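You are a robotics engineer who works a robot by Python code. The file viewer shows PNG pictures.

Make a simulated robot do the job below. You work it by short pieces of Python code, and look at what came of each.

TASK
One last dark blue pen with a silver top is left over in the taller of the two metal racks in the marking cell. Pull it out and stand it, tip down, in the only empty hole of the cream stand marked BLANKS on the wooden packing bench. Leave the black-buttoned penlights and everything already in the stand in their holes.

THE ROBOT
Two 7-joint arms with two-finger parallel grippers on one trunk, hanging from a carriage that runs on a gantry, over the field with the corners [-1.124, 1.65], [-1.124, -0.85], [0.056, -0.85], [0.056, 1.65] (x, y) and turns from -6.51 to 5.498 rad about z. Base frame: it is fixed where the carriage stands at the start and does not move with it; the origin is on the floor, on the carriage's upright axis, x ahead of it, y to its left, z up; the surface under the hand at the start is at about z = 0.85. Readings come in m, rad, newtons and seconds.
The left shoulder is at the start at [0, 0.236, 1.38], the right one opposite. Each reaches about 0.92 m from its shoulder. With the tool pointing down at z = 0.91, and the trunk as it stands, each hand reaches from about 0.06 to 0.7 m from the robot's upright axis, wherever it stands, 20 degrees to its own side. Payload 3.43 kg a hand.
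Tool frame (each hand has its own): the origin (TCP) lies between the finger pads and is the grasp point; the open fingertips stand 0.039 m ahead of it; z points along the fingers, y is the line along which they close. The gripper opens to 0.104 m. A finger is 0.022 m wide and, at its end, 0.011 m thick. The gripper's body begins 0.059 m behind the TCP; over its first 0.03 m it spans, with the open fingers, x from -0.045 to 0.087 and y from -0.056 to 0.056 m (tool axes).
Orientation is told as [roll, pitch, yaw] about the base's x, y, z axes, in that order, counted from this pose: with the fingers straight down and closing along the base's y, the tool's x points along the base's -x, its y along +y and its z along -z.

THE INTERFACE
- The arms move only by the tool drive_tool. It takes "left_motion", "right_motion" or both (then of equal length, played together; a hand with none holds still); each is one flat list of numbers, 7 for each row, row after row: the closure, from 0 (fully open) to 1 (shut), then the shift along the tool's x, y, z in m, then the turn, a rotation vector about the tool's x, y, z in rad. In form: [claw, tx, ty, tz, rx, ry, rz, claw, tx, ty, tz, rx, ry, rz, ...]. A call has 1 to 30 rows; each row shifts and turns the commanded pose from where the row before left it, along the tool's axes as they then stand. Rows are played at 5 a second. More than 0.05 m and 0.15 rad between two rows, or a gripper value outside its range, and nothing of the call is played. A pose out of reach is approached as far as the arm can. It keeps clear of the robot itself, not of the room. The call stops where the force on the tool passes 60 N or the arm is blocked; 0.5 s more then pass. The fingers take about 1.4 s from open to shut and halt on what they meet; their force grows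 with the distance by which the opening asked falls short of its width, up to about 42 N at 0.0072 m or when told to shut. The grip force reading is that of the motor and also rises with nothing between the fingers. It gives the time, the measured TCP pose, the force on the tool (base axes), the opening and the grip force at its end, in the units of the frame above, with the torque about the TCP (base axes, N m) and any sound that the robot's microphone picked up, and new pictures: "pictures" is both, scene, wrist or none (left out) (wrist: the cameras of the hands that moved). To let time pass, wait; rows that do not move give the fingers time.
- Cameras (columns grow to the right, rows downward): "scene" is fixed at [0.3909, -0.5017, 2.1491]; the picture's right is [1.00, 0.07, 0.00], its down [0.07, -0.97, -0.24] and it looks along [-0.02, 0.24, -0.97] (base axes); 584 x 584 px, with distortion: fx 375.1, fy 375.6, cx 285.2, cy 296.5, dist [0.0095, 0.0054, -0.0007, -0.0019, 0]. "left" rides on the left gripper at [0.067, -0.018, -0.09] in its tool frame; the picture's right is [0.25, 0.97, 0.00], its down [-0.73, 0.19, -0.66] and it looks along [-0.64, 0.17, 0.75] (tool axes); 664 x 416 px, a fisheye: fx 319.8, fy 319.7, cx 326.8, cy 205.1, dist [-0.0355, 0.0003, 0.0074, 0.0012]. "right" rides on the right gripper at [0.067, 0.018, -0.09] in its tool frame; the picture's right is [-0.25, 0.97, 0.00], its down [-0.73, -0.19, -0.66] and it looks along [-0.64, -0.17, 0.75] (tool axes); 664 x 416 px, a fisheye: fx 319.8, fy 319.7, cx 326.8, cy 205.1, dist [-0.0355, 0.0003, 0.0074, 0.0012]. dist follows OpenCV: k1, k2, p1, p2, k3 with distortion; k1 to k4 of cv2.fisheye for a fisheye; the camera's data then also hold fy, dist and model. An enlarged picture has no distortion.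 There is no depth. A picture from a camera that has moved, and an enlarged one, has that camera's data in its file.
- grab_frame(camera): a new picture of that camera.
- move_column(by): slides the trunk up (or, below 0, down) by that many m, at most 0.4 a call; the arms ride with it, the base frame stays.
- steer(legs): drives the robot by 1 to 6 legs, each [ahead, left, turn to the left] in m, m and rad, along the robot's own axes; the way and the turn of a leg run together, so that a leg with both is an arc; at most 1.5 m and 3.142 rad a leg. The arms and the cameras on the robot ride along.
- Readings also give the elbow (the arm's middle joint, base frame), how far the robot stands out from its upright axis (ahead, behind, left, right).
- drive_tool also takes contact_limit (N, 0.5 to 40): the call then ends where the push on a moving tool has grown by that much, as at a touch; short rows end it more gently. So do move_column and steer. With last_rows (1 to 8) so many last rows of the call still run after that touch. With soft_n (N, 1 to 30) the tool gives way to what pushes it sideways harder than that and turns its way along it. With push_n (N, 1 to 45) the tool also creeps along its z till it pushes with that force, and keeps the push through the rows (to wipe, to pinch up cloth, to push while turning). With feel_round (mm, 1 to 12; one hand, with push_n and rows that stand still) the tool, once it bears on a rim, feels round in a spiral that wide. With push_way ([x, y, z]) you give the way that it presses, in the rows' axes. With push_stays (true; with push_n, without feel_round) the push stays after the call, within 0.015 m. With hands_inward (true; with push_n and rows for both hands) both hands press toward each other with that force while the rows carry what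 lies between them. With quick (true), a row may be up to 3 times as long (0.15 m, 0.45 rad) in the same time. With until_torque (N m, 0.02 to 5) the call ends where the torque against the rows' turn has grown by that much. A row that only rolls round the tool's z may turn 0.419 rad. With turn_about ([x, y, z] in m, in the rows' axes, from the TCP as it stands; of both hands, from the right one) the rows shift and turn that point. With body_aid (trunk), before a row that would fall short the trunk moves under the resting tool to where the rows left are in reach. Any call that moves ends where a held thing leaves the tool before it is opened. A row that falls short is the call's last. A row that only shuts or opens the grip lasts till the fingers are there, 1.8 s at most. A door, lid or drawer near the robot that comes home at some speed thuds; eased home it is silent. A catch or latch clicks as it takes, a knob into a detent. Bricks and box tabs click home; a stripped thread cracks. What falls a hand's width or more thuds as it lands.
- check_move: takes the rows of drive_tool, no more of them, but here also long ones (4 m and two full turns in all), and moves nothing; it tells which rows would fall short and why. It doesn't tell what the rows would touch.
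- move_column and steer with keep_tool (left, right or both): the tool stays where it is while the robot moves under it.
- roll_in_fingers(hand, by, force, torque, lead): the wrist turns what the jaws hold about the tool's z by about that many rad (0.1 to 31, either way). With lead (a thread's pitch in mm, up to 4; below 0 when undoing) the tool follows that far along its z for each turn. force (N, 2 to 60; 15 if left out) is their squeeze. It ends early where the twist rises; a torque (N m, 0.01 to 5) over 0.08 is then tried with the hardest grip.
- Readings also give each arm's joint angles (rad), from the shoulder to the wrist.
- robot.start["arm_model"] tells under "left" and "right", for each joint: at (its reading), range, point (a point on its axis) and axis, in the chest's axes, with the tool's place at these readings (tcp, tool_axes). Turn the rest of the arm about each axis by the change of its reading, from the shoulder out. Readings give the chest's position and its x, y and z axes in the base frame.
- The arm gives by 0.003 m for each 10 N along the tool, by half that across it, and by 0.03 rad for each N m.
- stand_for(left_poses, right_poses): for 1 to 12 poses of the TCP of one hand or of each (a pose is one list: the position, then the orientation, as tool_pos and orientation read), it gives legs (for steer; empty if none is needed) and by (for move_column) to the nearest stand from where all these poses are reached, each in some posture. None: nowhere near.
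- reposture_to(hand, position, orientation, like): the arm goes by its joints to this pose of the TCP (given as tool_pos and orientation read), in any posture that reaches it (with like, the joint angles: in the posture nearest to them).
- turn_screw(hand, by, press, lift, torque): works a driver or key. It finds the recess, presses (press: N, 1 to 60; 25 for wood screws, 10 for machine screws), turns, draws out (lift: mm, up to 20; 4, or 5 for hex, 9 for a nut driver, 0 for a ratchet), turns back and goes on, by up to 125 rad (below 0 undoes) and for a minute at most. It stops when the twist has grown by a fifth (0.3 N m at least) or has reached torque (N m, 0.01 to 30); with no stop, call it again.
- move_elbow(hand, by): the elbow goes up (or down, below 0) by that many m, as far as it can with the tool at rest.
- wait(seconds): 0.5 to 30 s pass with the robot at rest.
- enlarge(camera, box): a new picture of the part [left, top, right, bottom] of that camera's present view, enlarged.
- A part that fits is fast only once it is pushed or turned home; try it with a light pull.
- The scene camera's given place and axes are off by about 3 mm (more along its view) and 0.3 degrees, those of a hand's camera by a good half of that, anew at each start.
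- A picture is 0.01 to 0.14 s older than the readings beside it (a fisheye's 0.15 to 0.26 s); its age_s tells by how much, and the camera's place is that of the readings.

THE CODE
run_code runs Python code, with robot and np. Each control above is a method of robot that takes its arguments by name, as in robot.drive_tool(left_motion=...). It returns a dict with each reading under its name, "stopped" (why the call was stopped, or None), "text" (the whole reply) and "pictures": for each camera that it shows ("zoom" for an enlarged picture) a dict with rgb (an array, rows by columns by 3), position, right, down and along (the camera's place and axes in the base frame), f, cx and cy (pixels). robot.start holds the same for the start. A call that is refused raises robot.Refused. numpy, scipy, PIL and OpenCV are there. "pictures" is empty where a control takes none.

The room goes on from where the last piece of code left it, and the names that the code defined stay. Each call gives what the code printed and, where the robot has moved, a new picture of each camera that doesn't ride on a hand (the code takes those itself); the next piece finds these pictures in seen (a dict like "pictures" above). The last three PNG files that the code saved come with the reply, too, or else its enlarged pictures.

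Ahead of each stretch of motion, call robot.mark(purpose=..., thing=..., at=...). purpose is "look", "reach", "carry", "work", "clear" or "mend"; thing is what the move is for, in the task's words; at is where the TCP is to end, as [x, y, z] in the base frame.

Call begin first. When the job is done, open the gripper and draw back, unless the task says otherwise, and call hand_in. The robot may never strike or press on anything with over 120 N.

Request:
begin()

```text
The code runs in /workdir/runs/start0.
clock: 0.0
left_tool_pos: [0.5759, 0.5198, 1.148]
left_orientation: [0.001, 0.001, -0.001]
left_force: [0.3, -0.3, 0.1]
left_moment: [0.03, 0.01, -0.02]
left_opening: 0.1042
left_gripper_force: 0.1
left_joint angles: [0.457, 0.913, 0.122, 0.99, 1.967, 2.73, 1.51]
left_elbow: [0.2558, 0.3615, 1.2309]
right_tool_pos: [0.4273, -0.3589, 1.1354]
right_orientation: [-0.001, 0.0, -0.001]
right_force: [0.1, -0.1, -0.5]
right_moment: [0.0, 0.06, 0.01]
right_opening: 0.104
right_gripper_force: 0.2
right_joint angles: [0.281, -0.443, 1.614, 0.89, 1.847, 2.861, 1.567]
right_elbow: [0.0912, -0.2648, 1.2092]
trunk travel left (down, up): [-0.393, 0.247]
robot x, y, heading: [-0.0009, -0.0008, 0.002]
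stands out: [0.627, 0.148, 0.585, 0.425]
chest position: [-0.0002, -0.0002, 1.3798]
chest axes: [[1.0, 0.0, 0.0], [0.0, 1.0, 0.0], [0.0, 0.0, 1.0]]
at 0 s; pictures: scene
```

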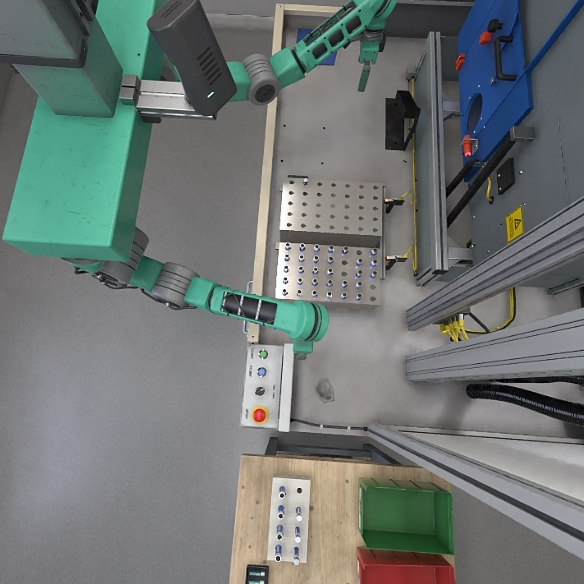

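```python
from PIL import Image
import json
print(robot.start.keys())
print({k:v for k,v in robot.start['pictures']['scene'].items() if k!='rgb'})
print(robot.start['arm_model'])
def sv(p,name):
    Image.fromarray(np.asarray(p['rgb']).astype(np.uint8)).save(name)
z1=robot.enlarge(camera='scene',box=[265,160,405,320])['pictures']['zoom'];sv(z1,'z1.png')
z2=robot.enlarge(camera='scene',box=[235,464,355,584])['pictures']['zoom'];sv(z2,'z2.png')
z3=robot.enlarge(camera='scene',box=[275,160,325,210])['pictures']['zoom'];sv(z3,'z3.png')
print({k:v for k,v in z1.items() if k!='rgb'},z1['rgb'].shape)
```

```text
dict_keys(['stopped', 'text', 'clock', 'left_tool_pos', 'left_orientation', 'left_force', 'left_moment', 'left_opening', 'left_gripper_force', 'left_joint angles', 'left_elbow', 'right_tool_pos', 'right_orientation', 'right_force', 'right_moment', 'right_opening', 'right_gripper_force', 'right_joint angles', 'right_elbow', 'trunk travel left (down, up)', 'robot x, y, heading', 'stands out', 'chest position', 'chest axes', 'pictures', 'arm_model'])
{'position': array([ 0.3909, -0.5017,  2.1491]), 'right': array([0.9976, 0.0689, 0.    ]), 'down': array([ 0.0669, -0.968 , -0.242 ]), 'along': array([-0.0167,  0.2414, -0.9703]), 'f': 375.1, 'cx': 285.2, 'cy': 296.5, 'fy': 375.6, 'dist': array([ 0.0095,  0.0054, -0.0007, -0.0019,  0.    ]), 'model': 'radial', 'age_s': 0.032}
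{'left': {'at': [0.45675, 0.91246, 0.12165, 0.98925, 1.96646, 2.72987, 1.50954], 'range': [[-1.8675, 1.8675], [-1.15192, 2.16421], [-0.45379, 1.65806], [0.03491, 2.56563], [-2.86234, 2.86234], [-2.86234, 2.86234], [-3.00197, 3.00197]], 'point': [[0.0, 0.2359, 0.1028], [0.0, 0.2359, 0.0], [0.1148, 0.2923, -0.0989], [0.2567, 0.3621, -0.1493], [0.3687, 0.4171, -0.1304], [0.5754, 0.5187, -0.0184], [0.5754, 0.5187, -0.0884]], 'axis': [[0.0, 0.0, 1.0], [0.4411, -0.8975, 0.0], [0.4411, -0.8975, 0.0], [0.4411, -0.8975, 0.0], [-0.8071, -0.3967, -0.4373], [-0.8645, -0.053, 0.4998], [-0.0004, 0.0, 1.0]], 'slides': [False, False, False, False, False, False, False], 'tcp': [0.5755, 0.5187, -0.2329], 'tool_axes': [[-1.0, 0.0, -0.0004], [0.0, 1.0, 0.0], [0.0004, 0.0, -1.0]]}, 'right': {'at': [0.2803, -0.44314, 1.61391, 0.88994, 1.84726, 2.8599, 1.56713], 'range': [[-1.8675, 1.8675], [-1.15192, 2.16421], [-0.45379, 1.65806], [0.03491, 2.56563], [-2.86234, 2.86234], [-2.86234, 2.86234], [-3.00197, 3.00197]], 'point': [[0.0, -0.2359, 0.1028], [0.0, -0.2359, 0.0], [-0.0666, -0.2167, -0.1461], [0.0905, -0.262, -0.1745], [0.2097, -0.2963, -0.1509], [0.4268, -0.3588, -0.0304], [0.4269, -0.3588, -0.1004]], 'axis': [[0.0, 0.0, -1.0], [-0.2767, -0.961, 0.0], [-0.2767, -0.961, 0.0], [-0.2767, -0.961, 0.0], [0.8479, -0.2441, 0.4706], [0.8662, -0.0034, -0.4997], [0.0006, 0.0001, -1.0]], 'slides': [False, False, False, False, False, False, False], 'tcp': [0.427, -0.3588, -0.2449], 'tool_axes': [[-1.0, 0.0004, -0.0005], [0.0004, 1.0, 0.0001], [0.0006, 0.0001, -1.0]]}}
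{'position': array([ 0.3909, -0.5017,  2.1491]), 'right': array([0.9976, 0.0689, 0.    ]), 'down': array([ 0.0669, -0.968 , -0.242 ]), 'along': array([-0.0167,  0.2414, -0.9703]), 'f': 1372.8, 'cx': 109.4, 'cy': 497.8, 'age_s': 0.032} (584, 584, 3)
at 0 s; pictures: z1.png, z2.png, z3.png
```

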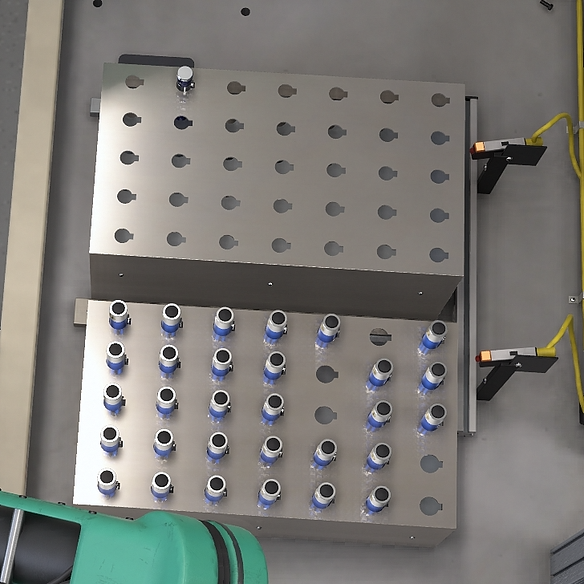

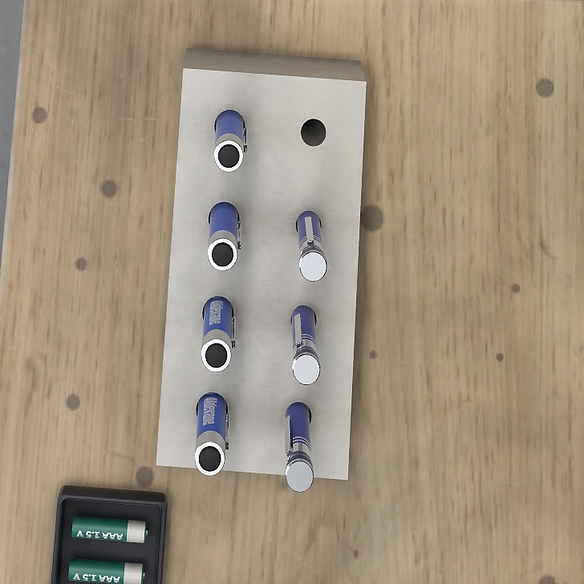

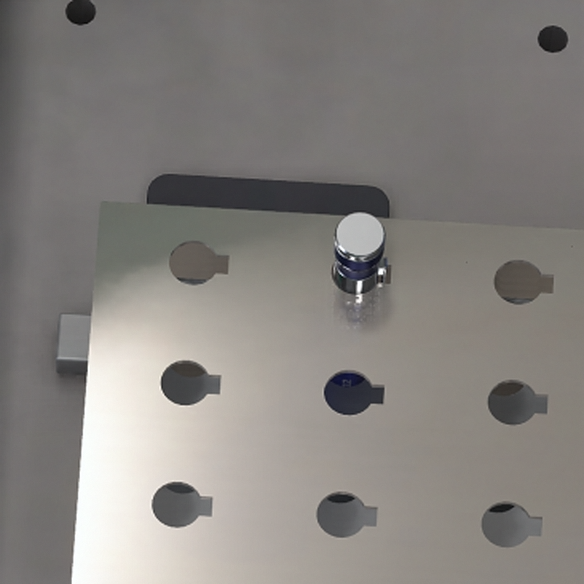

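```python
L0=robot.grab_frame(camera='left')['pictures']['left'];sv(L0,'l.png')
R0=robot.grab_frame(camera='right')['pictures']['right'];sv(R0,'r.png')
S0=robot.grab_frame(camera='scene')['pictures']['scene']
Image.fromarray(S0['rgb']).resize((1168,1168),Image.LANCZOS).save('s.png')
for p in (L0,R0): print({k:v for k,v in p.items() if k!='rgb'})
```

```text
{'position': array([0.5076, 0.502 , 1.2368]), 'right': array([-2.507e-01,  9.681e-01,  5.000e-04]), 'down': array([0.7291, 0.1884, 0.6579]), 'along': array([ 0.6369,  0.1654, -0.7531]), 'f': 319.8, 'cx': 326.8, 'cy': 205.1, 'fy': 319.7, 'dist': array([-0.0355,  0.0003,  0.0074,  0.0012]), 'model': 'fisheye', 'age_s': 0.217}
{'position': array([ 0.3583, -0.3408,  1.2251]), 'right': array([0.2544, 0.9671, 0.0015]), 'down': array([ 0.728 , -0.1924,  0.658 ]), 'along': array([ 0.6366, -0.1663, -0.753 ]), 'f': 319.8, 'cx': 326.8, 'cy': 205.1, 'fy': 319.7, 'dist': array([-0.0355,  0.0003,  0.0074,  0.0012]), 'model': 'fisheye', 'age_s': 0.238}
at 0 s; pictures: l.png, r.png, s.png
```

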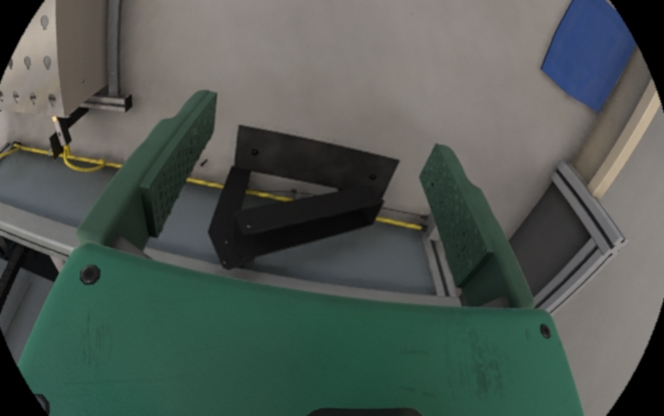

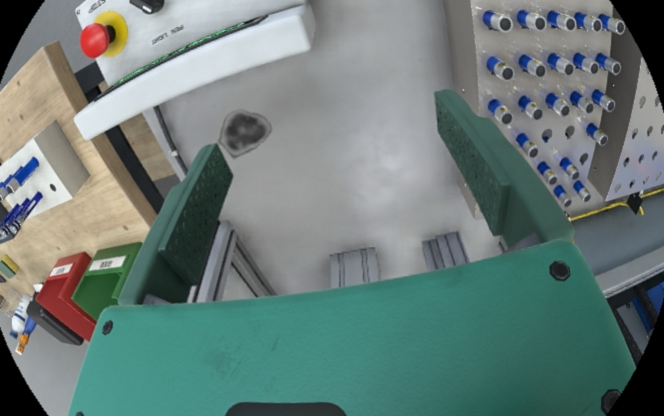

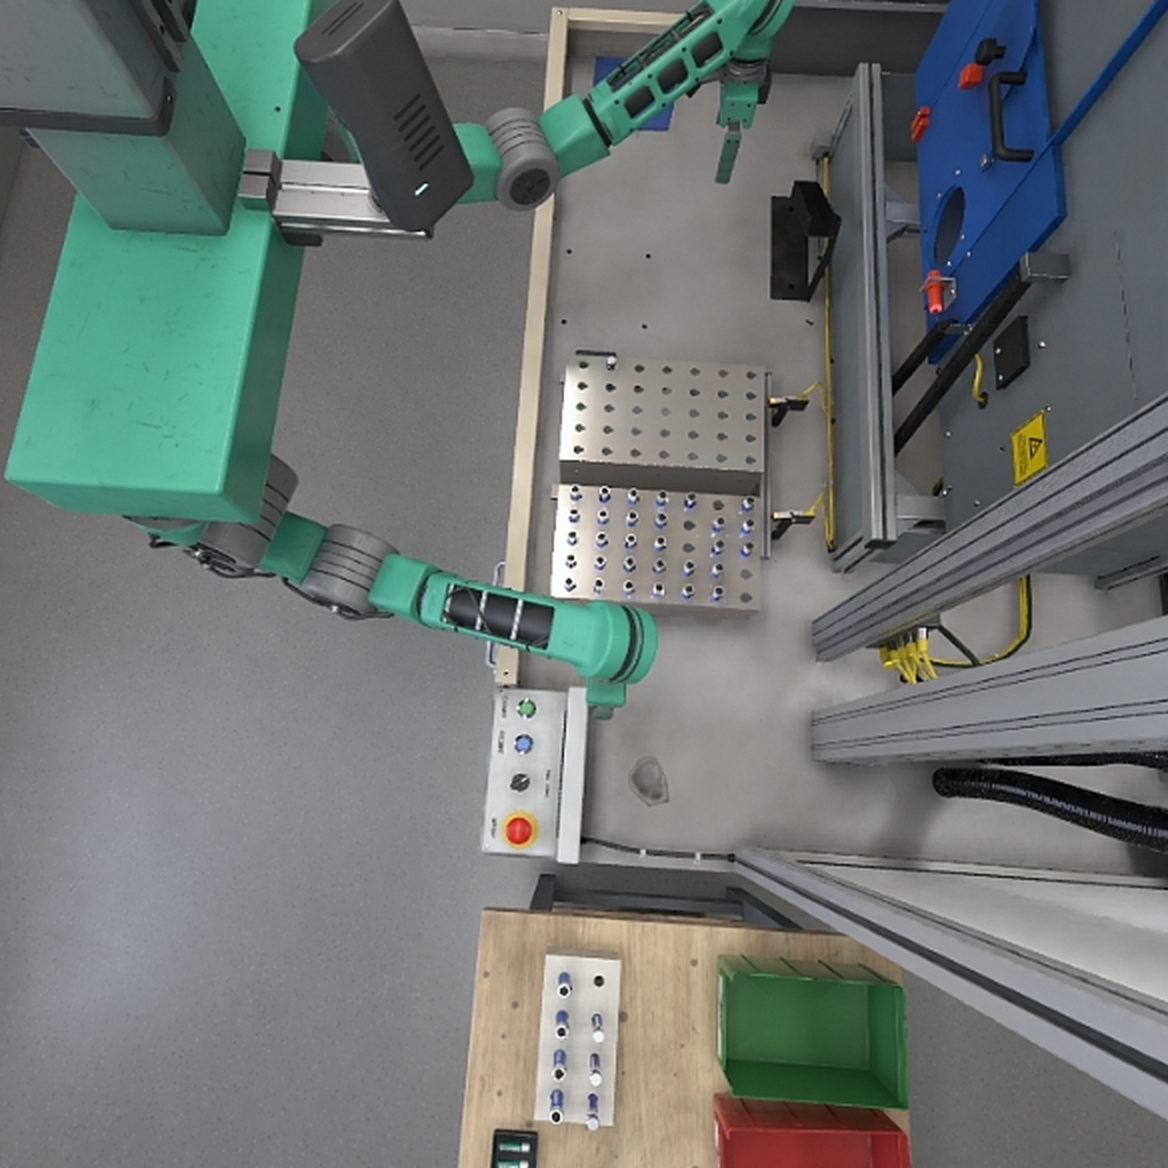

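```python
import cv2
from scipy.spatial.transform import Rotation as Rot
def ray(p,u,v):
    f=p['f'];fy=p.get('fy',f)
    K=np.array([[f,0,p['cx']],[0,fy,p['cy']],[0,0,1.]])
    pt=np.array([[[u,v]]],float)
    m=p.get('model')
    if m=='fisheye': x,y=cv2.fisheye.undistortPoints(pt,K,np.array(p['dist'],float))[0,0]
    elif m is not None: x,y=cv2.undistortPoints(pt,K,np.array(p['dist'],float))[0,0]
    else: x,y=(u-p['cx'])/f,(v-p['cy'])/fy
    d=x*np.array(p['right'])+y*np.array(p['down'])+np.array(p['along'])
    return np.array(p['position'],float),d/np.linalg.norm(d)
def proj(p,P):
    d=np.array(P,float)-p['position']
    c=np.array([d@p['right'],d@p['down'],d@p['along']])
    f=p['f'];fy=p.get('fy',f)
    K=np.array([[f,0,p['cx']],[0,fy,p['cy']],[0,0,1.]])
    m=p.get('model')
    if m=='fisheye': return cv2.fisheye.projectPoints(c.reshape(1,1,3),np.zeros(3),np.zeros(3),K,np.array(p['dist'],float))[0][0,0]
    if m is not None: return cv2.projectPoints(c.reshape(1,1,3),np.zeros(3),np.zeros(3),K,np.array(p['dist'],float))[0][0,0]
    return np.array([p['cx']+f*c[0]/c[2],p['cy']+fy*c[1]/c[2]])
def onz(p,u,v,z):
    o,d=ray(p,u,v);return o+d*(z-o[2])/d[2]
def tri(*obs):
    A=np.zeros((3,3));b=np.zeros(3);rs=[]
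    for p,u,v in obs:
        o,d=ray(p,u,v);M=np.eye(3)-np.outer(d,d);A+=M;b+=M@o;rs.append((o,M))
    X=np.linalg.solve(A,b)
    return X,[float(np.linalg.norm(M@(X-o))) for o,M in rs]
def zoom(cam,box,name=None):
    z=robot.enlarge(camera=cam,box=box)['pictures']['zoom']
    if name: sv(z,name)
    return z
np.set_printoptions(precision=4,suppress=True)
ra=zoom('right',[0,110,140,250],'a.png')
rb=zoom('right',[444,0,664,220],'b.png')
la=zoom('left',[0,0,160,160],'c.png')
for p in (ra,rb,la): print({k:v for k,v in p.items() if k!='rgb'},p['rgb'].shape)
```

```text
{'position': array([ 0.3583, -0.3408,  1.2251]), 'right': array([0.2544, 0.9671, 0.0015]), 'down': array([ 0.728 , -0.1924,  0.658 ]), 'along': array([ 0.6366, -0.1663, -0.753 ]), 'f': 560.8, 'cx': 1041.4, 'cy': 415.3, 'age_s': 0.238} (664, 664, 3)
{'position': array([ 0.3583, -0.3408,  1.2251]), 'right': array([0.2544, 0.9671, 0.0015]), 'down': array([ 0.728 , -0.1924,  0.658 ]), 'along': array([ 0.6366, -0.1663, -0.753 ]), 'f': 298.0, 'cx': 24.7, 'cy': 638.9, 'age_s': 0.238} (664, 664, 3)
{'position': array([0.5076, 0.502 , 1.2368]), 'right': array([-0.2507,  0.9681,  0.0005]), 'down': array([0.7291, 0.1884, 0.6579]), 'along': array([ 0.6369,  0.1654, -0.7531]), 'f': 334.4, 'cx': 716.9, 'cy': 716.9, 'age_s': 0.217} (664, 664, 3)
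at 0 s; pictures: a.png, b.png, c.png
```

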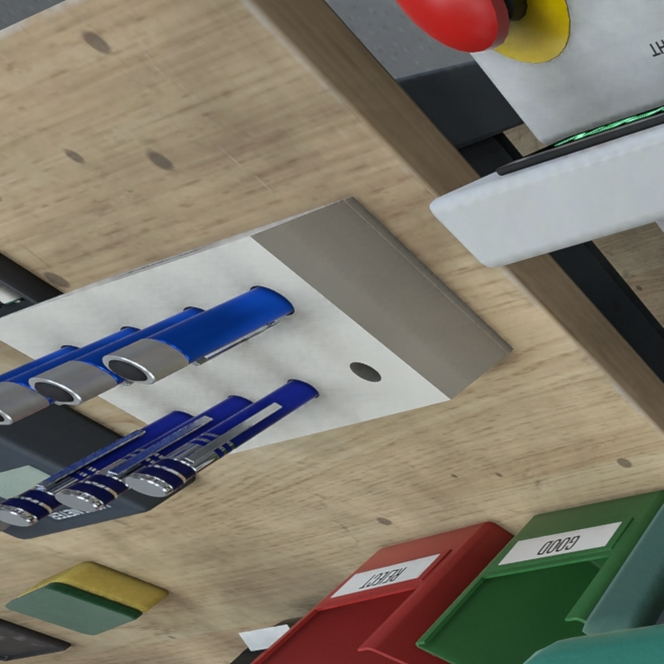

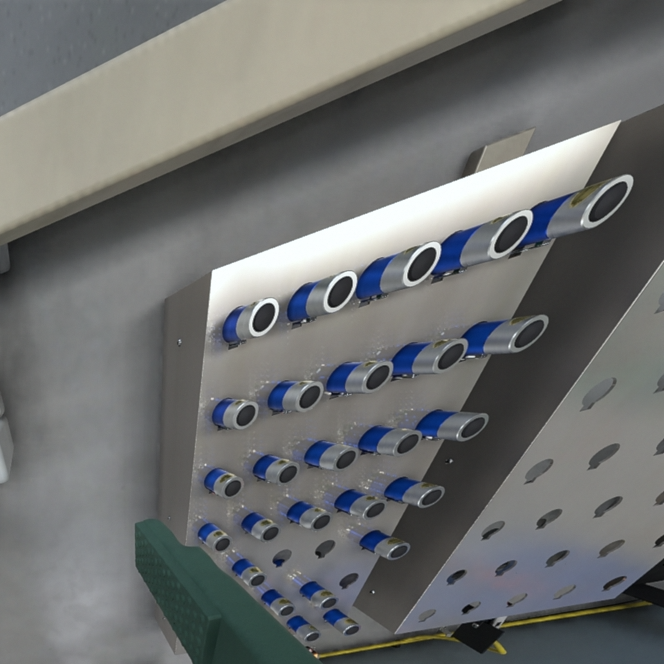

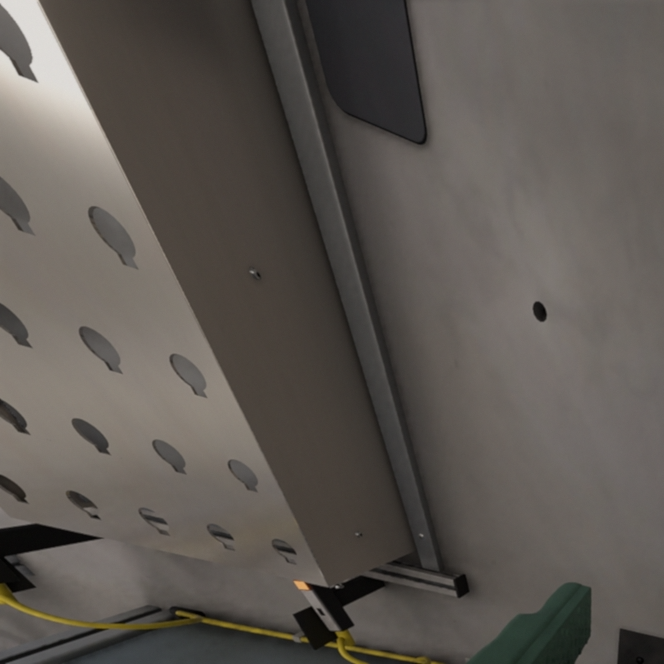

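```python
print('hole',tri((z2,313,132),(ra,365.5,372)))
print('c1',tri((z2,184,68),(ra,249,236)))
print('c2',tri((z2,366,81),(ra,450,399)))
print('b1',tri((z2,187,48),(ra,352,197)))
print('b2',tri((z2,362,61),(ra,513,350)))
print('pen2 top',tri((z2,313,266),(ra,150,485)))
print('pen3 top',tri((z2,306,370),(ra,77,499)))
print('pen4 top',tri((z2,299.5,476),(ra,17,516)))
print('pen2 base',tri((z2,308,223),(ra,303,390)))
print('light top',tri((z2,228.5,156),(ra,128,370)))
print('rack c',tri((z1,463,276),(rb,394,633)))
print('rack c2',tri((z1,465,84),(la,329,586)))
for a,b in [((439,100),(283,548)),((388,97),(242,472)),((337,94),(187,371)),((286,91),(111,232))]:
    print(tri((z1,*a),(la,*b)))
print('lightrack top',tri((z1,106,477),(rb,263,317)))
print('estop',tri((S0,259.5,415.5),(R0,94,40)))
print('panel',tri((S0,290,431),(R0,85,139)),tri((S0,293,344),(R0,312,45)))
zz=zoom('scene',[220,320,440,480],'a.png')
zz2=zoom('scene',[380,180,584,560],'b.png')
z4=zoom('scene',[295,170,317,192],'c.png')
```

```text
hole (array([ 0.4507, -0.7798,  0.9564]), [0.0011028358697570018, 0.0011028358697570515])
c1 (array([ 0.3715, -0.7499,  0.9566]), [0.0008862769225040019, 0.0008862769225039188])
c2 (array([ 0.4802, -0.7499,  0.9567]), [0.0015802121870389298, 0.001580212187038934])
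b1 (array([ 0.3719, -0.7495,  0.9023]), [0.0006716971829509617, 0.0006716971829508748])
b2 (array([ 0.4811, -0.7498,  0.9026]), [0.0017334303798983066, 0.0017334303798982528])
pen2 top (array([ 0.4506, -0.8284,  1.0349]), [0.0011846357749378566, 0.0011846357749377943])
pen3 top (array([ 0.4493, -0.8794,  1.0344]), [0.001762400077831906, 0.0017624000778319628])
pen4 top (array([ 0.4498, -0.9298,  1.0342]), [0.0008695718126766722, 0.0008695718126768624])
pen2 base (array([ 0.4508, -0.8285,  0.9576]), [0.0008904903329359592, 0.000890490332936004])
light top (array([ 0.4009, -0.7807,  1.0189]), [0.000953534252489281, 0.0009535342524891699])
rack c (array([0.6873, 0.0281, 0.9555]), [0.003611340740727941, 0.003611340740727924])
rack c2 (array([0.6818, 0.2247, 0.9651]), [0.0014282576271388177, 0.0014282576271390044])
(array([0.6572, 0.2057, 0.9657]), [0.0011707373574298139, 0.0011707373574299457])
(array([0.609 , 0.206 , 0.9654]), [0.0005832997921037894, 0.0005832997921036004])
(array([0.5607, 0.206 , 0.9653]), [8.410047184217503e-05, 8.41004718421876e-05])
(array([0.5124, 0.206 , 0.9652]), [0.0005643237790100652, 0.0005643237790100032])
lightrack top (array([ 0.3672, -0.1823,  0.9412]), [0.0015519222709112406, 0.0015519222709111623])
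estop (array([ 0.3169, -0.5825,  0.9366]), [0.0003130017908986638, 0.0003130017908985024])
panel (array([ 0.4097, -0.617 ,  0.9848]), [0.0035489509953283245, 0.003548950995328319]) (array([ 0.4048, -0.3631,  0.9924]), [0.0007635005885772879, 0.0007635005885774385])
at 0 s; pictures: a.png, b.png, c.png
```

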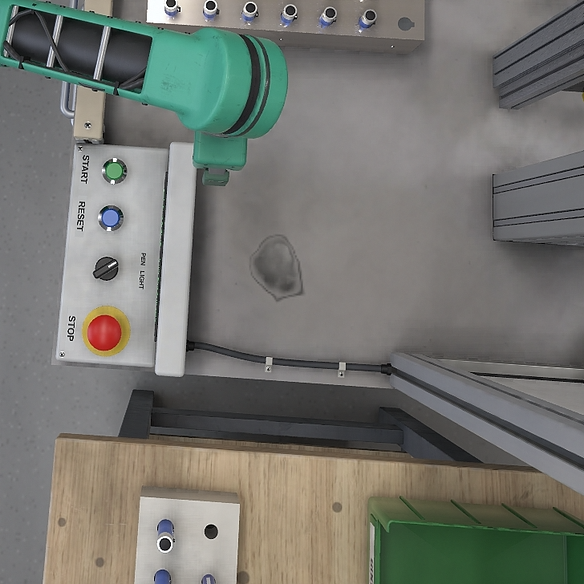

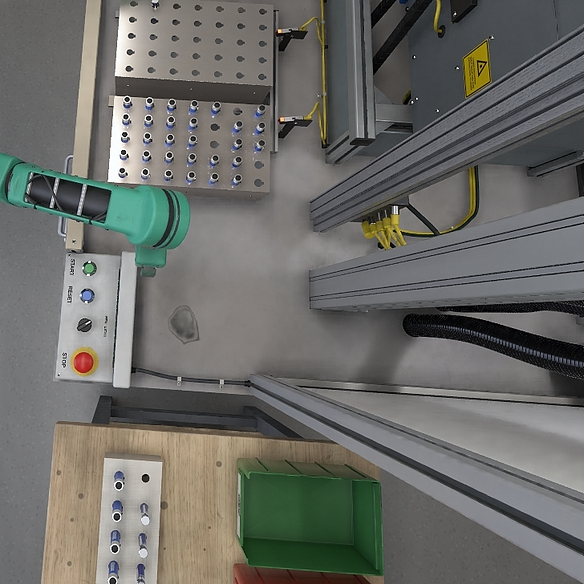

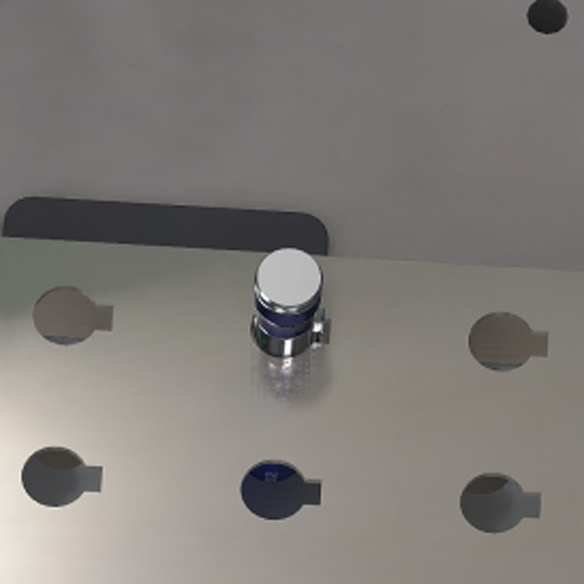

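```python
h=onz(z4,281,328,0.9652);print('hole',h)
for z in (0.98,0.985,0.99,0.995): print(z,onz(z4,288.5,277,z), np.linalg.norm(onz(z4,256,277,z)-onz(z4,321,277,z)))
print('rack hole dia',np.linalg.norm(onz(z4,468,341,.9652)-onz(z4,533,341,.9652)))
z5=zoom('scene',[288,479,310,501],'a.png')
z6=zoom('scene',[270,480,320,530],'b.png')
print('stand hole dia',np.linalg.norm(onz(z2,300.5,132,.9564)-onz(z2,326,132,.9564)))
print('pen top dia',np.linalg.norm(onz(z2,299,266,1.035)-onz(z2,327,266,1.035)))
for n,uv in dict(post1=(367,428),post2a=(406,356),post2b=(406,380),post3a=(406,312),post3b=(408,331),bench=(241,455),bin=(360,480)).items(): print(n,onz(S0,*uv,0.85))
P=[0.416,0.206];H=[0.4507,-0.78]
for yaw in (0,0.5,0.8,1.57,-0.8):
    print(yaw,robot.stand_for(right_poses=[[*P,1.0,0,0,yaw],[*P,1.15,0,0,yaw]])['text'])
for yaw in (0,-0.5,-0.8,-1.57,0.8):
    print(yaw,robot.stand_for(right_poses=[[*H,1.04,0,0,yaw],[*H,1.15,0,0,yaw]])['text'])
rc=zoom('right',[0,150,90,240],'c.png')
```

```text
hole [0.4131 0.2059 0.9652]
0.98 [0.4137 0.2098 0.98  ] 0.014447382259980917
0.985 [0.4136 0.2068 0.985 ] 0.014385593780552364
0.99 [0.4135 0.2037 0.99  ] 0.014323805301123854
0.995 [0.4134 0.2007 0.995 ] 0.014262016821695374
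rack hole dia 0.014587321995297964
stand hole dia 0.015190920301316189
pen top dia 0.01533263677431122
post1 [ 0.6673 -0.6032  0.85  ]
post2a [ 0.7972 -0.3598  0.85  ]
post2b [ 0.7965 -0.4404  0.85  ]
post3a [ 0.7985 -0.2054  0.85  ]
post3b [ 0.8049 -0.2727  0.85  ]
bench [ 0.2631 -0.7132  0.85  ]
bin [ 0.6476 -0.7609  0.85  ]
0 legs: [[0.0529, 0.075, 0.0]]
by: 0.0
0.5 legs: [[0.0529, 0.075, 0.0]]
by: 0.0
0.8 legs: [[0.0529, 0.075, 0.0]]
by: 0.0
1.57 legs: [[0.0529, 0.075, 0.0]]
by: 0.0
-0.8 legs: [[0.0529, 0.075, 0.0]]
by: 0.0
0 legs: [[0.0529, -0.15, 0.0]]
by: 0.0
-0.5 legs: [[0.0529, -0.15, 0.0]]
by: 0.0
-0.8 legs: [[0.0529, -0.15, 0.0]]
by: 0.0
-1.57 legs: [[0.0529, -0.15, 0.0]]
by: 0.0
0.8 legs: [[0.0529, -0.15, 0.0]]
by: 0.0
at 0 s; pictures: scene, a.png, b.png, c.png
```

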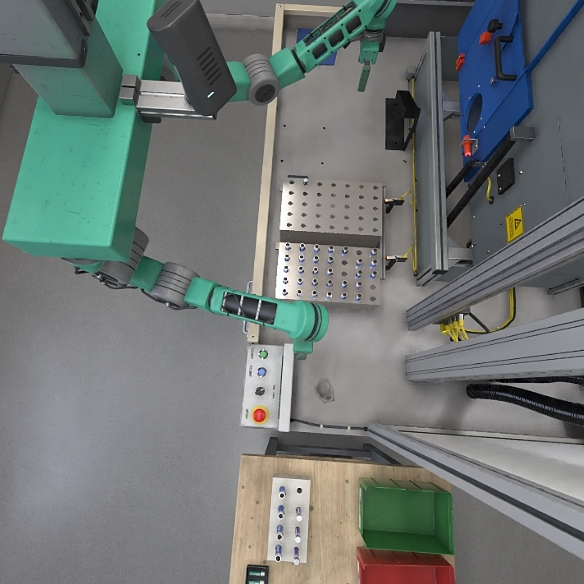

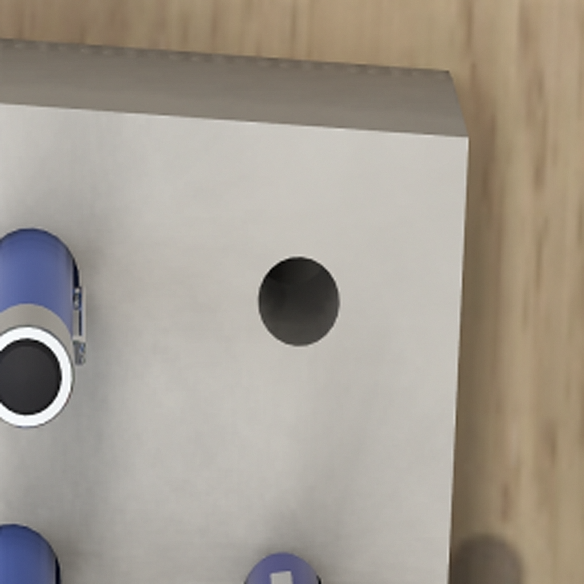

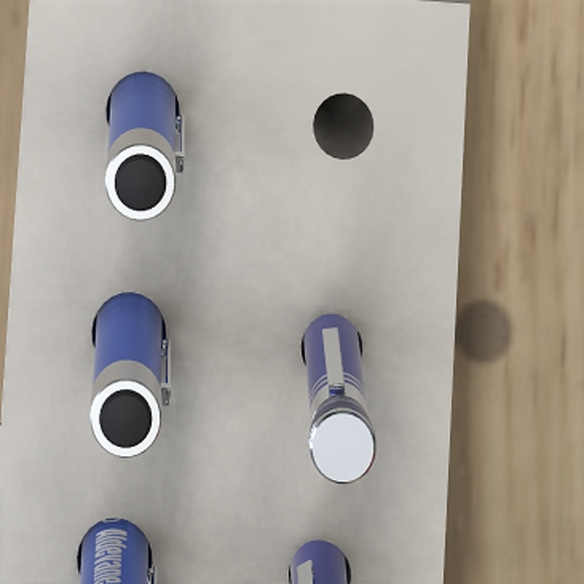

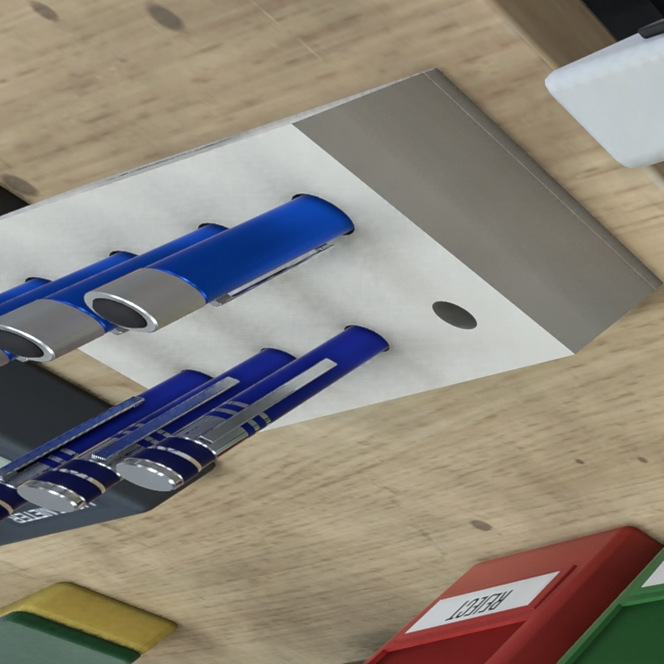

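```python
RD=np.diag([-1.,1,-1])
def Rof(o): return Rot.from_euler('xyz',o).as_matrix()@RD
state=dict(robot.start)
def upd(r):
    for k,v in r.items():
        if k not in('pictures',): state[k]=v
    return r
def rows_to(hand,pts,ori,claw,step=0.04,claw0=None,nmin=2,p0=None,o0=None):
    p0=np.array(state[hand+'_tool_pos'] if p0 is None else p0,float);Ra=Rof(state[hand+'_orientation'] if o0 is None else o0)
    pts=np.atleast_2d(np.array(pts,float));C=np.vstack([p0,pts])
    from math import comb
    t=np.linspace(0,1,400);m=len(C)-1
    B=sum(comb(m,i)*(t**i*(1-t)**(m-i))[:,None]*C[i] for i in range(m+1))
    s=np.r_[0,np.cumsum(np.linalg.norm(np.diff(B,axis=0),axis=1))]
    Rb=Ra if ori is None else Rof(ori);w=Rot.from_matrix(Ra.T@Rb).as_rotvec()
    n=int(max(nmin,np.ceil(1.5*s[-1]/step),np.ceil(1.5*np.linalg.norm(w)/0.12)));n=min(n,30)
    out=[];pp=p0;Rp=Ra
    for i in range(1,n+1):
        u=i/n;e=u*u*(3-2*u)
        p=np.array([np.interp(e*s[-1],s,B[:,k]) for k in range(3)]) if s[-1]>0 else p0
        Rn=Ra@Rot.from_rotvec(w*e).as_matrix()
        c=claw if claw0 is None else claw0+(claw-claw0)*u
        out+=[float(c),*map(float,Rp.T@(p-pp)),*map(float,Rot.from_matrix(Rp.T@Rn).as_rotvec())]
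        pp,Rp=p,Rn
    return out
rows=rows_to('left',[[0.43,0.24,1.148],[0.414,0.206,1.075]],[0,0,0],0.6)
print(len(rows)//7)
print(robot.check_move(left_motion=rows+[0.6,0,0,0.07,0,0,0, 1,0,0,-0.2,0,0,0, 1,-0.04,-0.2,0,0,0,0, 1,0,0,0.16,0,0,0])['text'])
print(robot.stand_for(left_poses=[[*H,1.05,0,0,0],[*H,1.2,0,0,0]])['text'])
rd=zoom('right',[0,200,150,380],'a.png')
re=zoom('right',[0,20,150,200],'b.png')
```

```text
14
left hand would fall short: row 16, 17 (row 16: joint 3, 6 at its end (1 is at the shoulder); short by 0.072 m and 0.0 rad; another posture of the arm reaches the last pose; with body_aid the robot looks for a place from which the rows are in reach)
legs: [[0.0528, -0.675, 0.0]]
by: 0.0
at 0 s; pictures: scene, a.png, b.png
```

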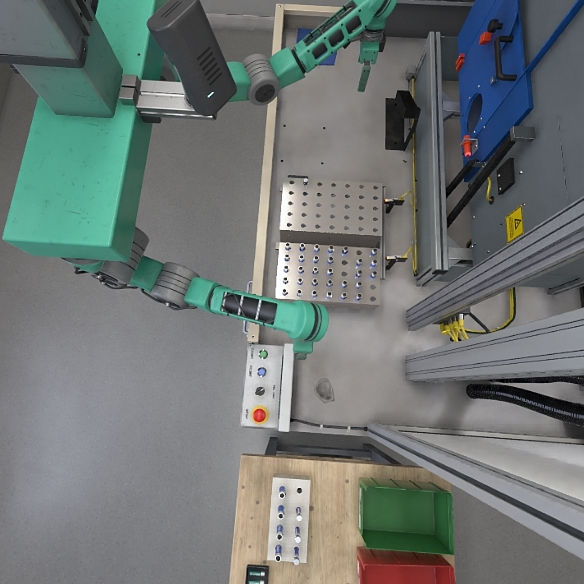

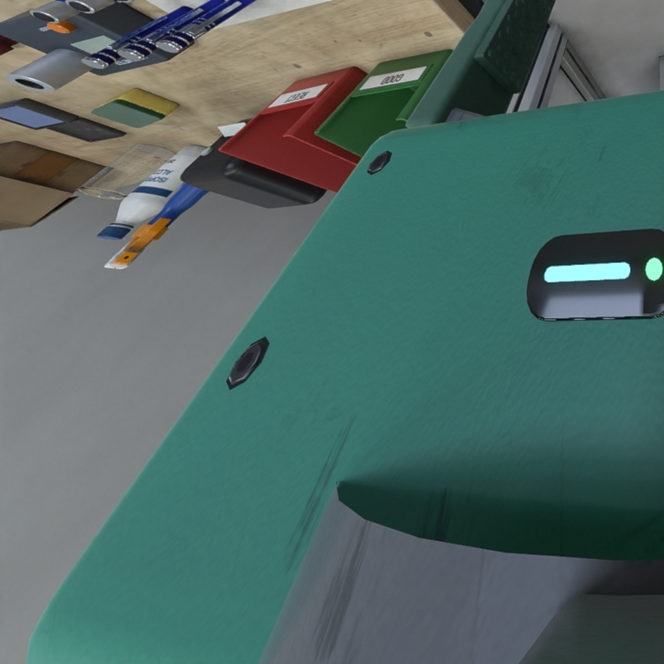

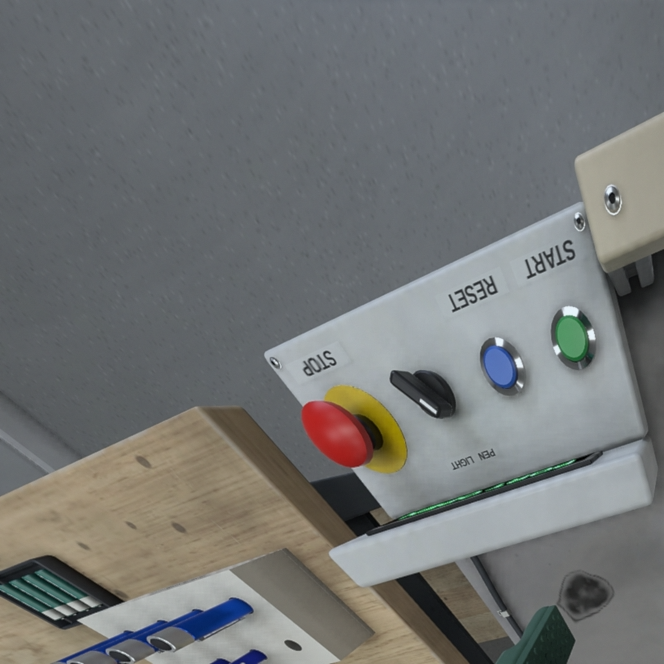

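```python
robot.mark(purpose='reach',thing='dark blue pen with a silver top',at=[0.414,0.206,1.008])
rows=rows_to('left',[[0.43,0.235,1.13],[0.414,0.206,1.06]],[0,0,0],0.62,claw0=0.0)
r=upd(robot.drive_tool(left_motion=rows,pictures='wrist'));print(r['text'])
L1=robot.grab_frame(camera='left')['pictures']['left'];sv(L1,'a.png')
u,v=proj(L1,[0.414,0.206,0.98]);print(u,v)
l1=zoom('left',[int(u-60),max(0,int(v-60)),int(u+60),max(0,int(v-60))+120],'b.png')
s1=zoom('scene',[275,125,345,195],'c.png')
```

```text
clock: 3.2
left_tool_pos: [0.4143, 0.2041, 1.0587]
left_orientation: [0.004, -0.006, 0.002]
left_force: [0.0, -0.1, -1.4]
left_moment: [0.03, 0.0, -0.02]
left_opening: 0.0392
left_gripper_force: 0.1
left_joint angles: [-0.077, -0.436, 1.122, 1.367, 1.89, 2.81, 1.969]
left_elbow: [0.0617, 0.2293, 1.1345]
right_tool_pos: [0.4273, -0.3589, 1.1353]
right_orientation: [-0.001, 0.0, -0.001]
right_force: [0.3, 0.6, -0.6]
right_moment: [0.01, 0.01, -0.01]
right_opening: 0.104
right_gripper_force: 0.1
right_joint angles: [0.281, -0.443, 1.614, 0.89, 1.847, 2.861, 1.567]
right_elbow: [0.0912, -0.2648, 1.2092]
left joints allow a turn about the tool's z of: [5.236, -1.047]
trunk travel left (down, up): [-0.393, 0.247]
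robot x, y, heading: [-0.0009, -0.0008, 0.002]
stands out: [0.475, 0.148, 0.312, 0.425]
chest position: [-0.0002, -0.0002, 1.3798]
chest axes: [[1.0, 0.0, 0.0], [0.0, 1.0, 0.0], [0.0, 0.0, 1.0]]
327.3548015541237 100.89408541224482
at 3 s; pictures: scene, a.png, b.png, c.png
```

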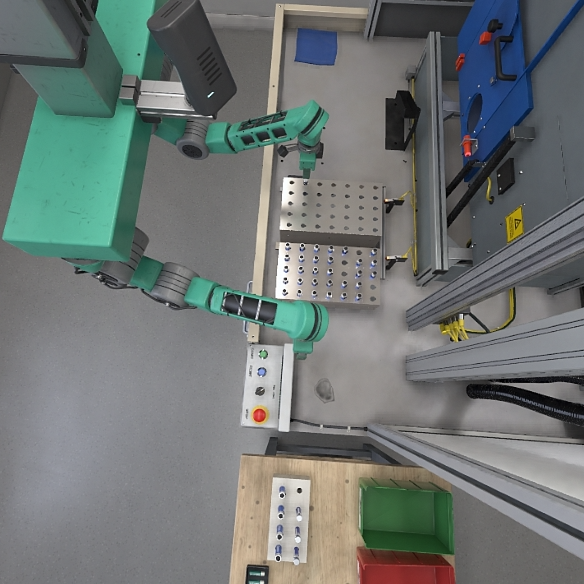

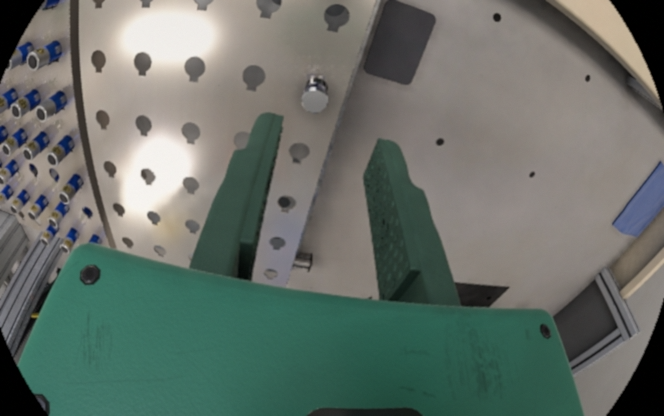

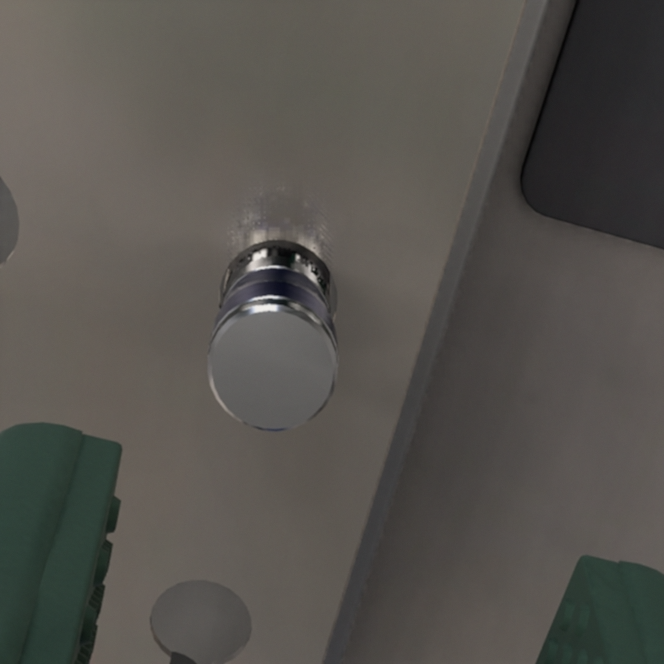

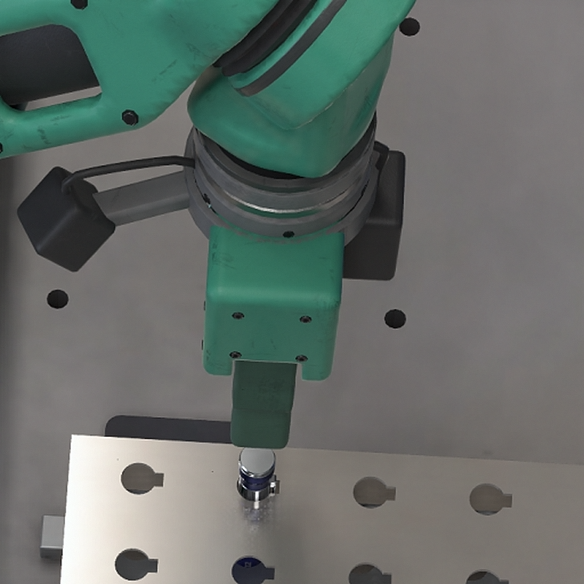

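```python
print('top',tri((z4,288.5,277),(l1,273,369)))
for z in (0.985,0.99,0.995):print(z,onz(l1,273,369,z),np.linalg.norm(onz(l1,208,365,z)-onz(l1,339,365,z)))
for z in (0.962,0.965,0.968,0.971):print(z,onz(l1,279,293,z))
for a,b in [((134,82),(336.5,15)),((235,88),(299.5,152)),((286,91),(286.5,203)),((337,94),(278,242)),((183,122),(253.5,76)),((180,161),(194.5,67))]:
    print(tri((z1,*a),(L1,*b)))
print('L0-L1',tri((la,111,232),(L1,286.5,203)),tri((la,187,371),(L1,278,242)))
l1b=zoom('left',[220,0,440,220],'a.png')
T=np.array(state['left_tool_pos']);Rt=Rof(state['left_orientation'])
for sx in (-1,1):
  for sy in (-1,1): print(sx,sy,proj(l1b,T+Rt@[sx*0.011,sy*0.0196,0.039]),proj(s1,T+Rt@[sx*0.011,sy*0.0306,0.039]))
print(Rt.T@(L1['position']-T))
```

```text
top (array([0.4119, 0.1995, 0.9943]), [0.0020424024568440227, 0.0020424024568439806])
0.985 [0.4139 0.199  0.985 ] 0.014604510629594345
0.99 [0.4119 0.1986 0.99  ] 0.01415843516748089
0.995 [0.4098 0.1983 0.995 ] 0.01371235970536748
0.962 [0.414  0.1991 0.962 ]
0.965 [0.4129 0.1989 0.965 ]
0.968 [0.4118 0.1988 0.968 ]
0.971 [0.4107 0.1986 0.971 ]
(array([0.3653, 0.1981, 0.9773]), [0.0006453751639895317, 0.0006453751639895126])
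(array([0.4608, 0.2007, 0.9694]), [0.002816430407285346, 0.0028164304072854584])
(array([0.5097, 0.2012, 0.9672]), [0.0035226009324939877, 0.0035226009324940953])
(array([0.5589, 0.2022, 0.9647]), [0.003970935385563028, 0.003970935385563219])
(array([0.4133, 0.1618, 0.9712]), [0.001901828468896647, 0.0019018284688966942])
(array([0.4135, 0.1231, 0.9684]), [0.0011013281633995432, 0.0011013281633996193])
L0-L1 (array([0.5133, 0.1991, 0.9592]), [0.0002452131517983014, 0.0002452131517983376]) (array([0.5617, 0.1994, 0.959 ]), [0.00016601286899327162, 0.00016601286899335435])
-1 -1 [200.4502 476.952 ] [286.5313 486.3201]
-1 1 [394.8707 520.3782] [294.2905 351.23  ]
1 -1 [219.7856 369.1216] [231.8796 483.2084]
1 1 [432.7603 421.9211] [240.2597 348.2052]
[ 0.0679 -0.0163 -0.0905]
at 3 s; pictures: a.png
```

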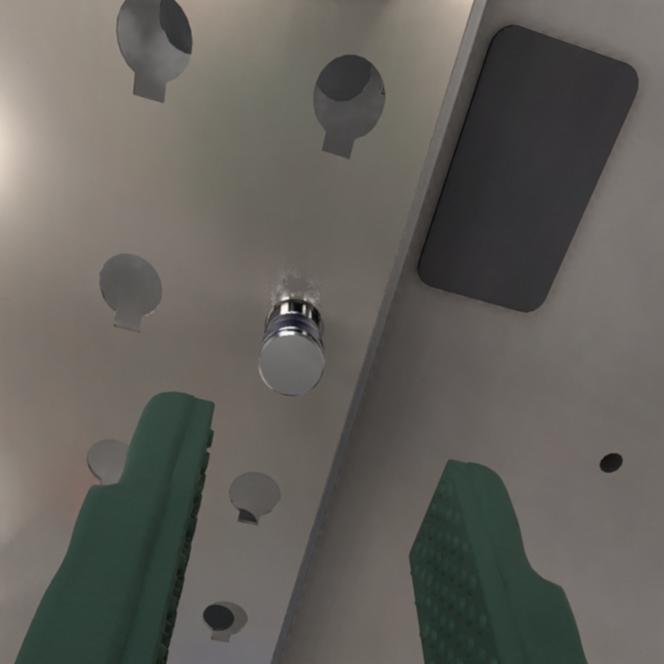

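```python
from scipy import ndimage as ndi, optimize as opt
def projN(p,P):
    d=P-p['position'];c=np.stack([d@p['right'],d@p['down'],d@p['along']],-1)
    return np.stack([p['cx']+p['f']*c[...,0]/c[...,2],p['cy']+p['f']*c[...,1]/c[...,2]],-1)
def fitcirc(p,c,r0=0.0072,search=0.011,skip=True):
    res=0.0002;N=int((search+r0+0.003)/res);g=np.arange(-N,N+1)*res
    X,Y=np.meshgrid(g,g,indexing='ij');Pw=np.stack([c[0]+X,c[1]+Y,np.full_like(X,c[2])],-1)
    uv=projN(p,Pw);im=p['rgb'].astype(float).mean(2)
    w=ndi.map_coordinates(im,[uv[...,1],uv[...,0]],order=1,mode='nearest')
    gx=ndi.gaussian_filter(w,1.2,order=(1,0));gy=ndi.gaussian_filter(w,1.2,order=(0,1))
    m=np.hypot(gx,gy)+1.5;gx/=m;gy/=m
    th=np.linspace(0.6,2*np.pi-0.6,60) if skip else np.linspace(0,2*np.pi,64,endpoint=False)
    def sc(a,b,r):
        i=N+(np.asarray(a)[...,None]+r*np.cos(th))/res;j=N+(np.asarray(b)[...,None]+r*np.sin(th))/res
        return np.abs(ndi.map_coordinates(gx,[i,j],order=1)*np.cos(th)+ndi.map_coordinates(gy,[i,j],order=1)*np.sin(th)).mean(-1)
    s=np.arange(-search,search,0.0003);A,B=np.meshgrid(s,s,indexing='ij');S=sc(A,B,r0);k=np.unravel_index(S.argmax(),S.shape)
    x0=np.array([A[k],B[k],r0])*1e3
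    o=opt.minimize(lambda x:-sc(x[0]/1e3,x[1]/1e3,x[2]/1e3),x0,method='Nelder-Mead',options=dict(initial_simplex=np.vstack([x0,x0+0.2*np.eye(3)])))
    C=np.array([c[0]+o.x[0]/1e3,c[1]+o.x[1]/1e3,c[2]])
    return C,o.x[2],-o.fun,projN(p,C)
l1c=zoom('left',[80,0,330,250]);l1d=zoom('left',[240,130,390,280])
obs=[]
for nm,p,cam,off in [('z1',z1,'s',(0,0.009)),('l1b',l1b,'l',(0,0)),('l1c',l1c,'l',(0,0)),('l1d',l1d,'l',(0,0)),('la',la,'l0',(0,0)),('rb',rb,'r',(0,0))]:
    cnt=0
    for i in range(7):
        for j in range(5):
            if (i,j)==(1,0):continue
            c=np.array([0.366+0.0488*i+off[0],0.1995-0.0395*j+off[1],0.96]);uv=projN(p,c);n=p['rgb'].shape[0]
            if not(25<uv[0]<n-25 and 25<uv[1]<n-25):continue
            C,rr,s,uv=fitcirc(p,c,search=0.008)
            if s>0.42 and 6.7<rr<7.9:
                obs.append((nm,p,cam,i,j,uv));cnt+=1
                if nm!='z1' or j in(0,4):print(nm,i,j,C,round(rr,2),round(s,2))
```

```text
z1 0 0 [0.3639 0.2091 0.96  ] 7.28 0.78
z1 0 4 [0.3647 0.0479 0.96  ] 7.38 0.93
z1 1 4 [0.4137 0.0481 0.96  ] 7.38 0.89
z1 2 0 [0.4624 0.2094 0.96  ] 7.29 0.86
z1 2 4 [0.4629 0.0483 0.96  ] 7.46 0.86
z1 3 0 [0.5117 0.2095 0.96  ] 7.41 0.85
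z1 3 4 [0.5121 0.0484 0.96  ] 7.47 0.84
z1 4 0 [0.5608 0.2097 0.96  ] 7.35 0.83
z1 4 4 [0.5612 0.0486 0.96  ] 7.49 0.82
z1 5 0 [0.6099 0.2098 0.96  ] 7.33 0.85
z1 5 4 [0.6104 0.0487 0.96  ] 7.4 0.84
z1 6 0 [0.6592 0.21   0.96  ] 7.36 0.84
z1 6 4 [0.6595 0.0489 0.96  ] 7.37 0.85
l1b 0 0 [0.367  0.1992 0.96  ] 7.31 0.86
l1b 0 1 [0.3671 0.1595 0.96  ] 7.37 0.67
l1b 1 1 [0.4154 0.1595 0.96  ] 7.24 0.8
l1b 2 0 [0.464  0.1991 0.96  ] 7.32 0.71
l1b 2 1 [0.4639 0.1592 0.96  ] 7.12 0.49
l1b 3 0 [0.5123 0.1993 0.96  ] 7.07 0.81
l1c 0 1 [0.367  0.1595 0.96  ] 7.35 0.87
l1c 0 2 [0.3671 0.1198 0.96  ] 7.37 0.9
l1c 0 3 [0.3671 0.0801 0.96  ] 7.33 0.91
l1c 1 1 [0.4154 0.1595 0.96  ] 7.24 0.79
l1c 1 2 [0.4156 0.1198 0.96  ] 7.31 0.92
l1c 1 3 [0.4156 0.08   0.96  ] 7.29 0.94
l1c 1 4 [0.4156 0.0403 0.96  ] 7.31 0.91
l1c 2 0 [0.4639 0.199  0.96  ] 7.22 0.69
l1c 2 1 [0.464 0.159 0.96 ] 7.05 0.48
l1c 2 2 [0.4641 0.1197 0.96  ] 7.33 0.84
l1c 2 3 [0.4642 0.08   0.96  ] 7.3 0.89
l1c 2 4 [0.4642 0.0402 0.96  ] 7.31 0.87
l1c 3 0 [0.5122 0.1992 0.96  ] 6.99 0.77
l1c 3 2 [0.5127 0.1197 0.96  ] 7.28 0.82
l1c 3 3 [0.5128 0.08   0.96  ] 7.21 0.95
l1c 3 4 [0.5128 0.0402 0.96  ] 7.27 0.88
l1c 4 0 [0.5607 0.1989 0.96  ] 7.0 0.74
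l1c 4 2 [0.5612 0.1196 0.96  ] 7.24 0.77
l1c 4 3 [0.5614 0.08   0.96  ] 7.24 0.87
l1c 4 4 [0.5614 0.0401 0.96  ] 7.22 0.87
l1c 5 4 [0.61   0.0401 0.96  ] 7.22 0.84
l1d 2 0 [0.4641 0.1992 0.96  ] 7.37 0.74
l1d 3 0 [0.5126 0.1992 0.96  ] 7.3 0.82
l1d 4 0 [0.5612 0.1992 0.96  ] 7.3 0.83
l1d 5 0 [0.6098 0.1993 0.96  ] 7.35 0.75
la 3 0 [0.5131 0.2006 0.96  ] 7.37 0.83
la 4 0 [0.5619 0.2004 0.96  ] 7.35 0.83
la 4 1 [0.5619 0.1605 0.96  ] 7.37 0.83
la 5 0 [0.6108 0.2002 0.96  ] 7.39 0.76
la 5 1 [0.6107 0.1603 0.96  ] 7.32 0.81
la 5 2 [0.6106 0.1203 0.96  ] 7.28 0.85
la 6 0 [0.6597 0.2    0.96  ] 7.41 0.64
la 6 1 [0.6597 0.1602 0.96  ] 7.43 0.62
la 6 2 [0.6595 0.1202 0.96  ] 7.42 0.63
la 6 3 [0.6594 0.0801 0.96  ] 7.29 0.73
rb 2 4 [0.4649 0.0386 0.96  ] 7.44 0.69
rb 3 3 [0.5139 0.0787 0.96  ] 7.34 0.83
rb 3 4 [0.5138 0.0386 0.96  ] 7.36 0.8
rb 4 2 [0.563  0.1188 0.96  ] 7.32 0.81
rb 4 3 [0.5628 0.0787 0.96  ] 7.29 0.82
rb 4 4 [0.5628 0.0387 0.96  ] 7.36 0.76
rb 5 1 [0.612  0.1589 0.96  ] 7.3 0.77
rb 5 2 [0.6119 0.1189 0.96  ] 7.37 0.76
rb 5 3 [0.6118 0.0788 0.96  ] 7.28 0.79
rb 5 4 [0.6118 0.0389 0.96  ] 7.21 0.79
rb 6 0 [0.6611 0.1993 0.96  ] 7.36 0.74
rb 6 1 [0.6613 0.1592 0.96  ] 7.48 0.45
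rb 6 2 [0.6609 0.119  0.96  ] 7.62 0.55
rb 6 3 [0.6607 0.0791 0.96  ] 7.38 0.68
rb 6 4 [0.6605 0.0389 0.96  ] 7.27 0.6
at 3 s; pictures: 039_zoom.png, 040_zoom.png
```

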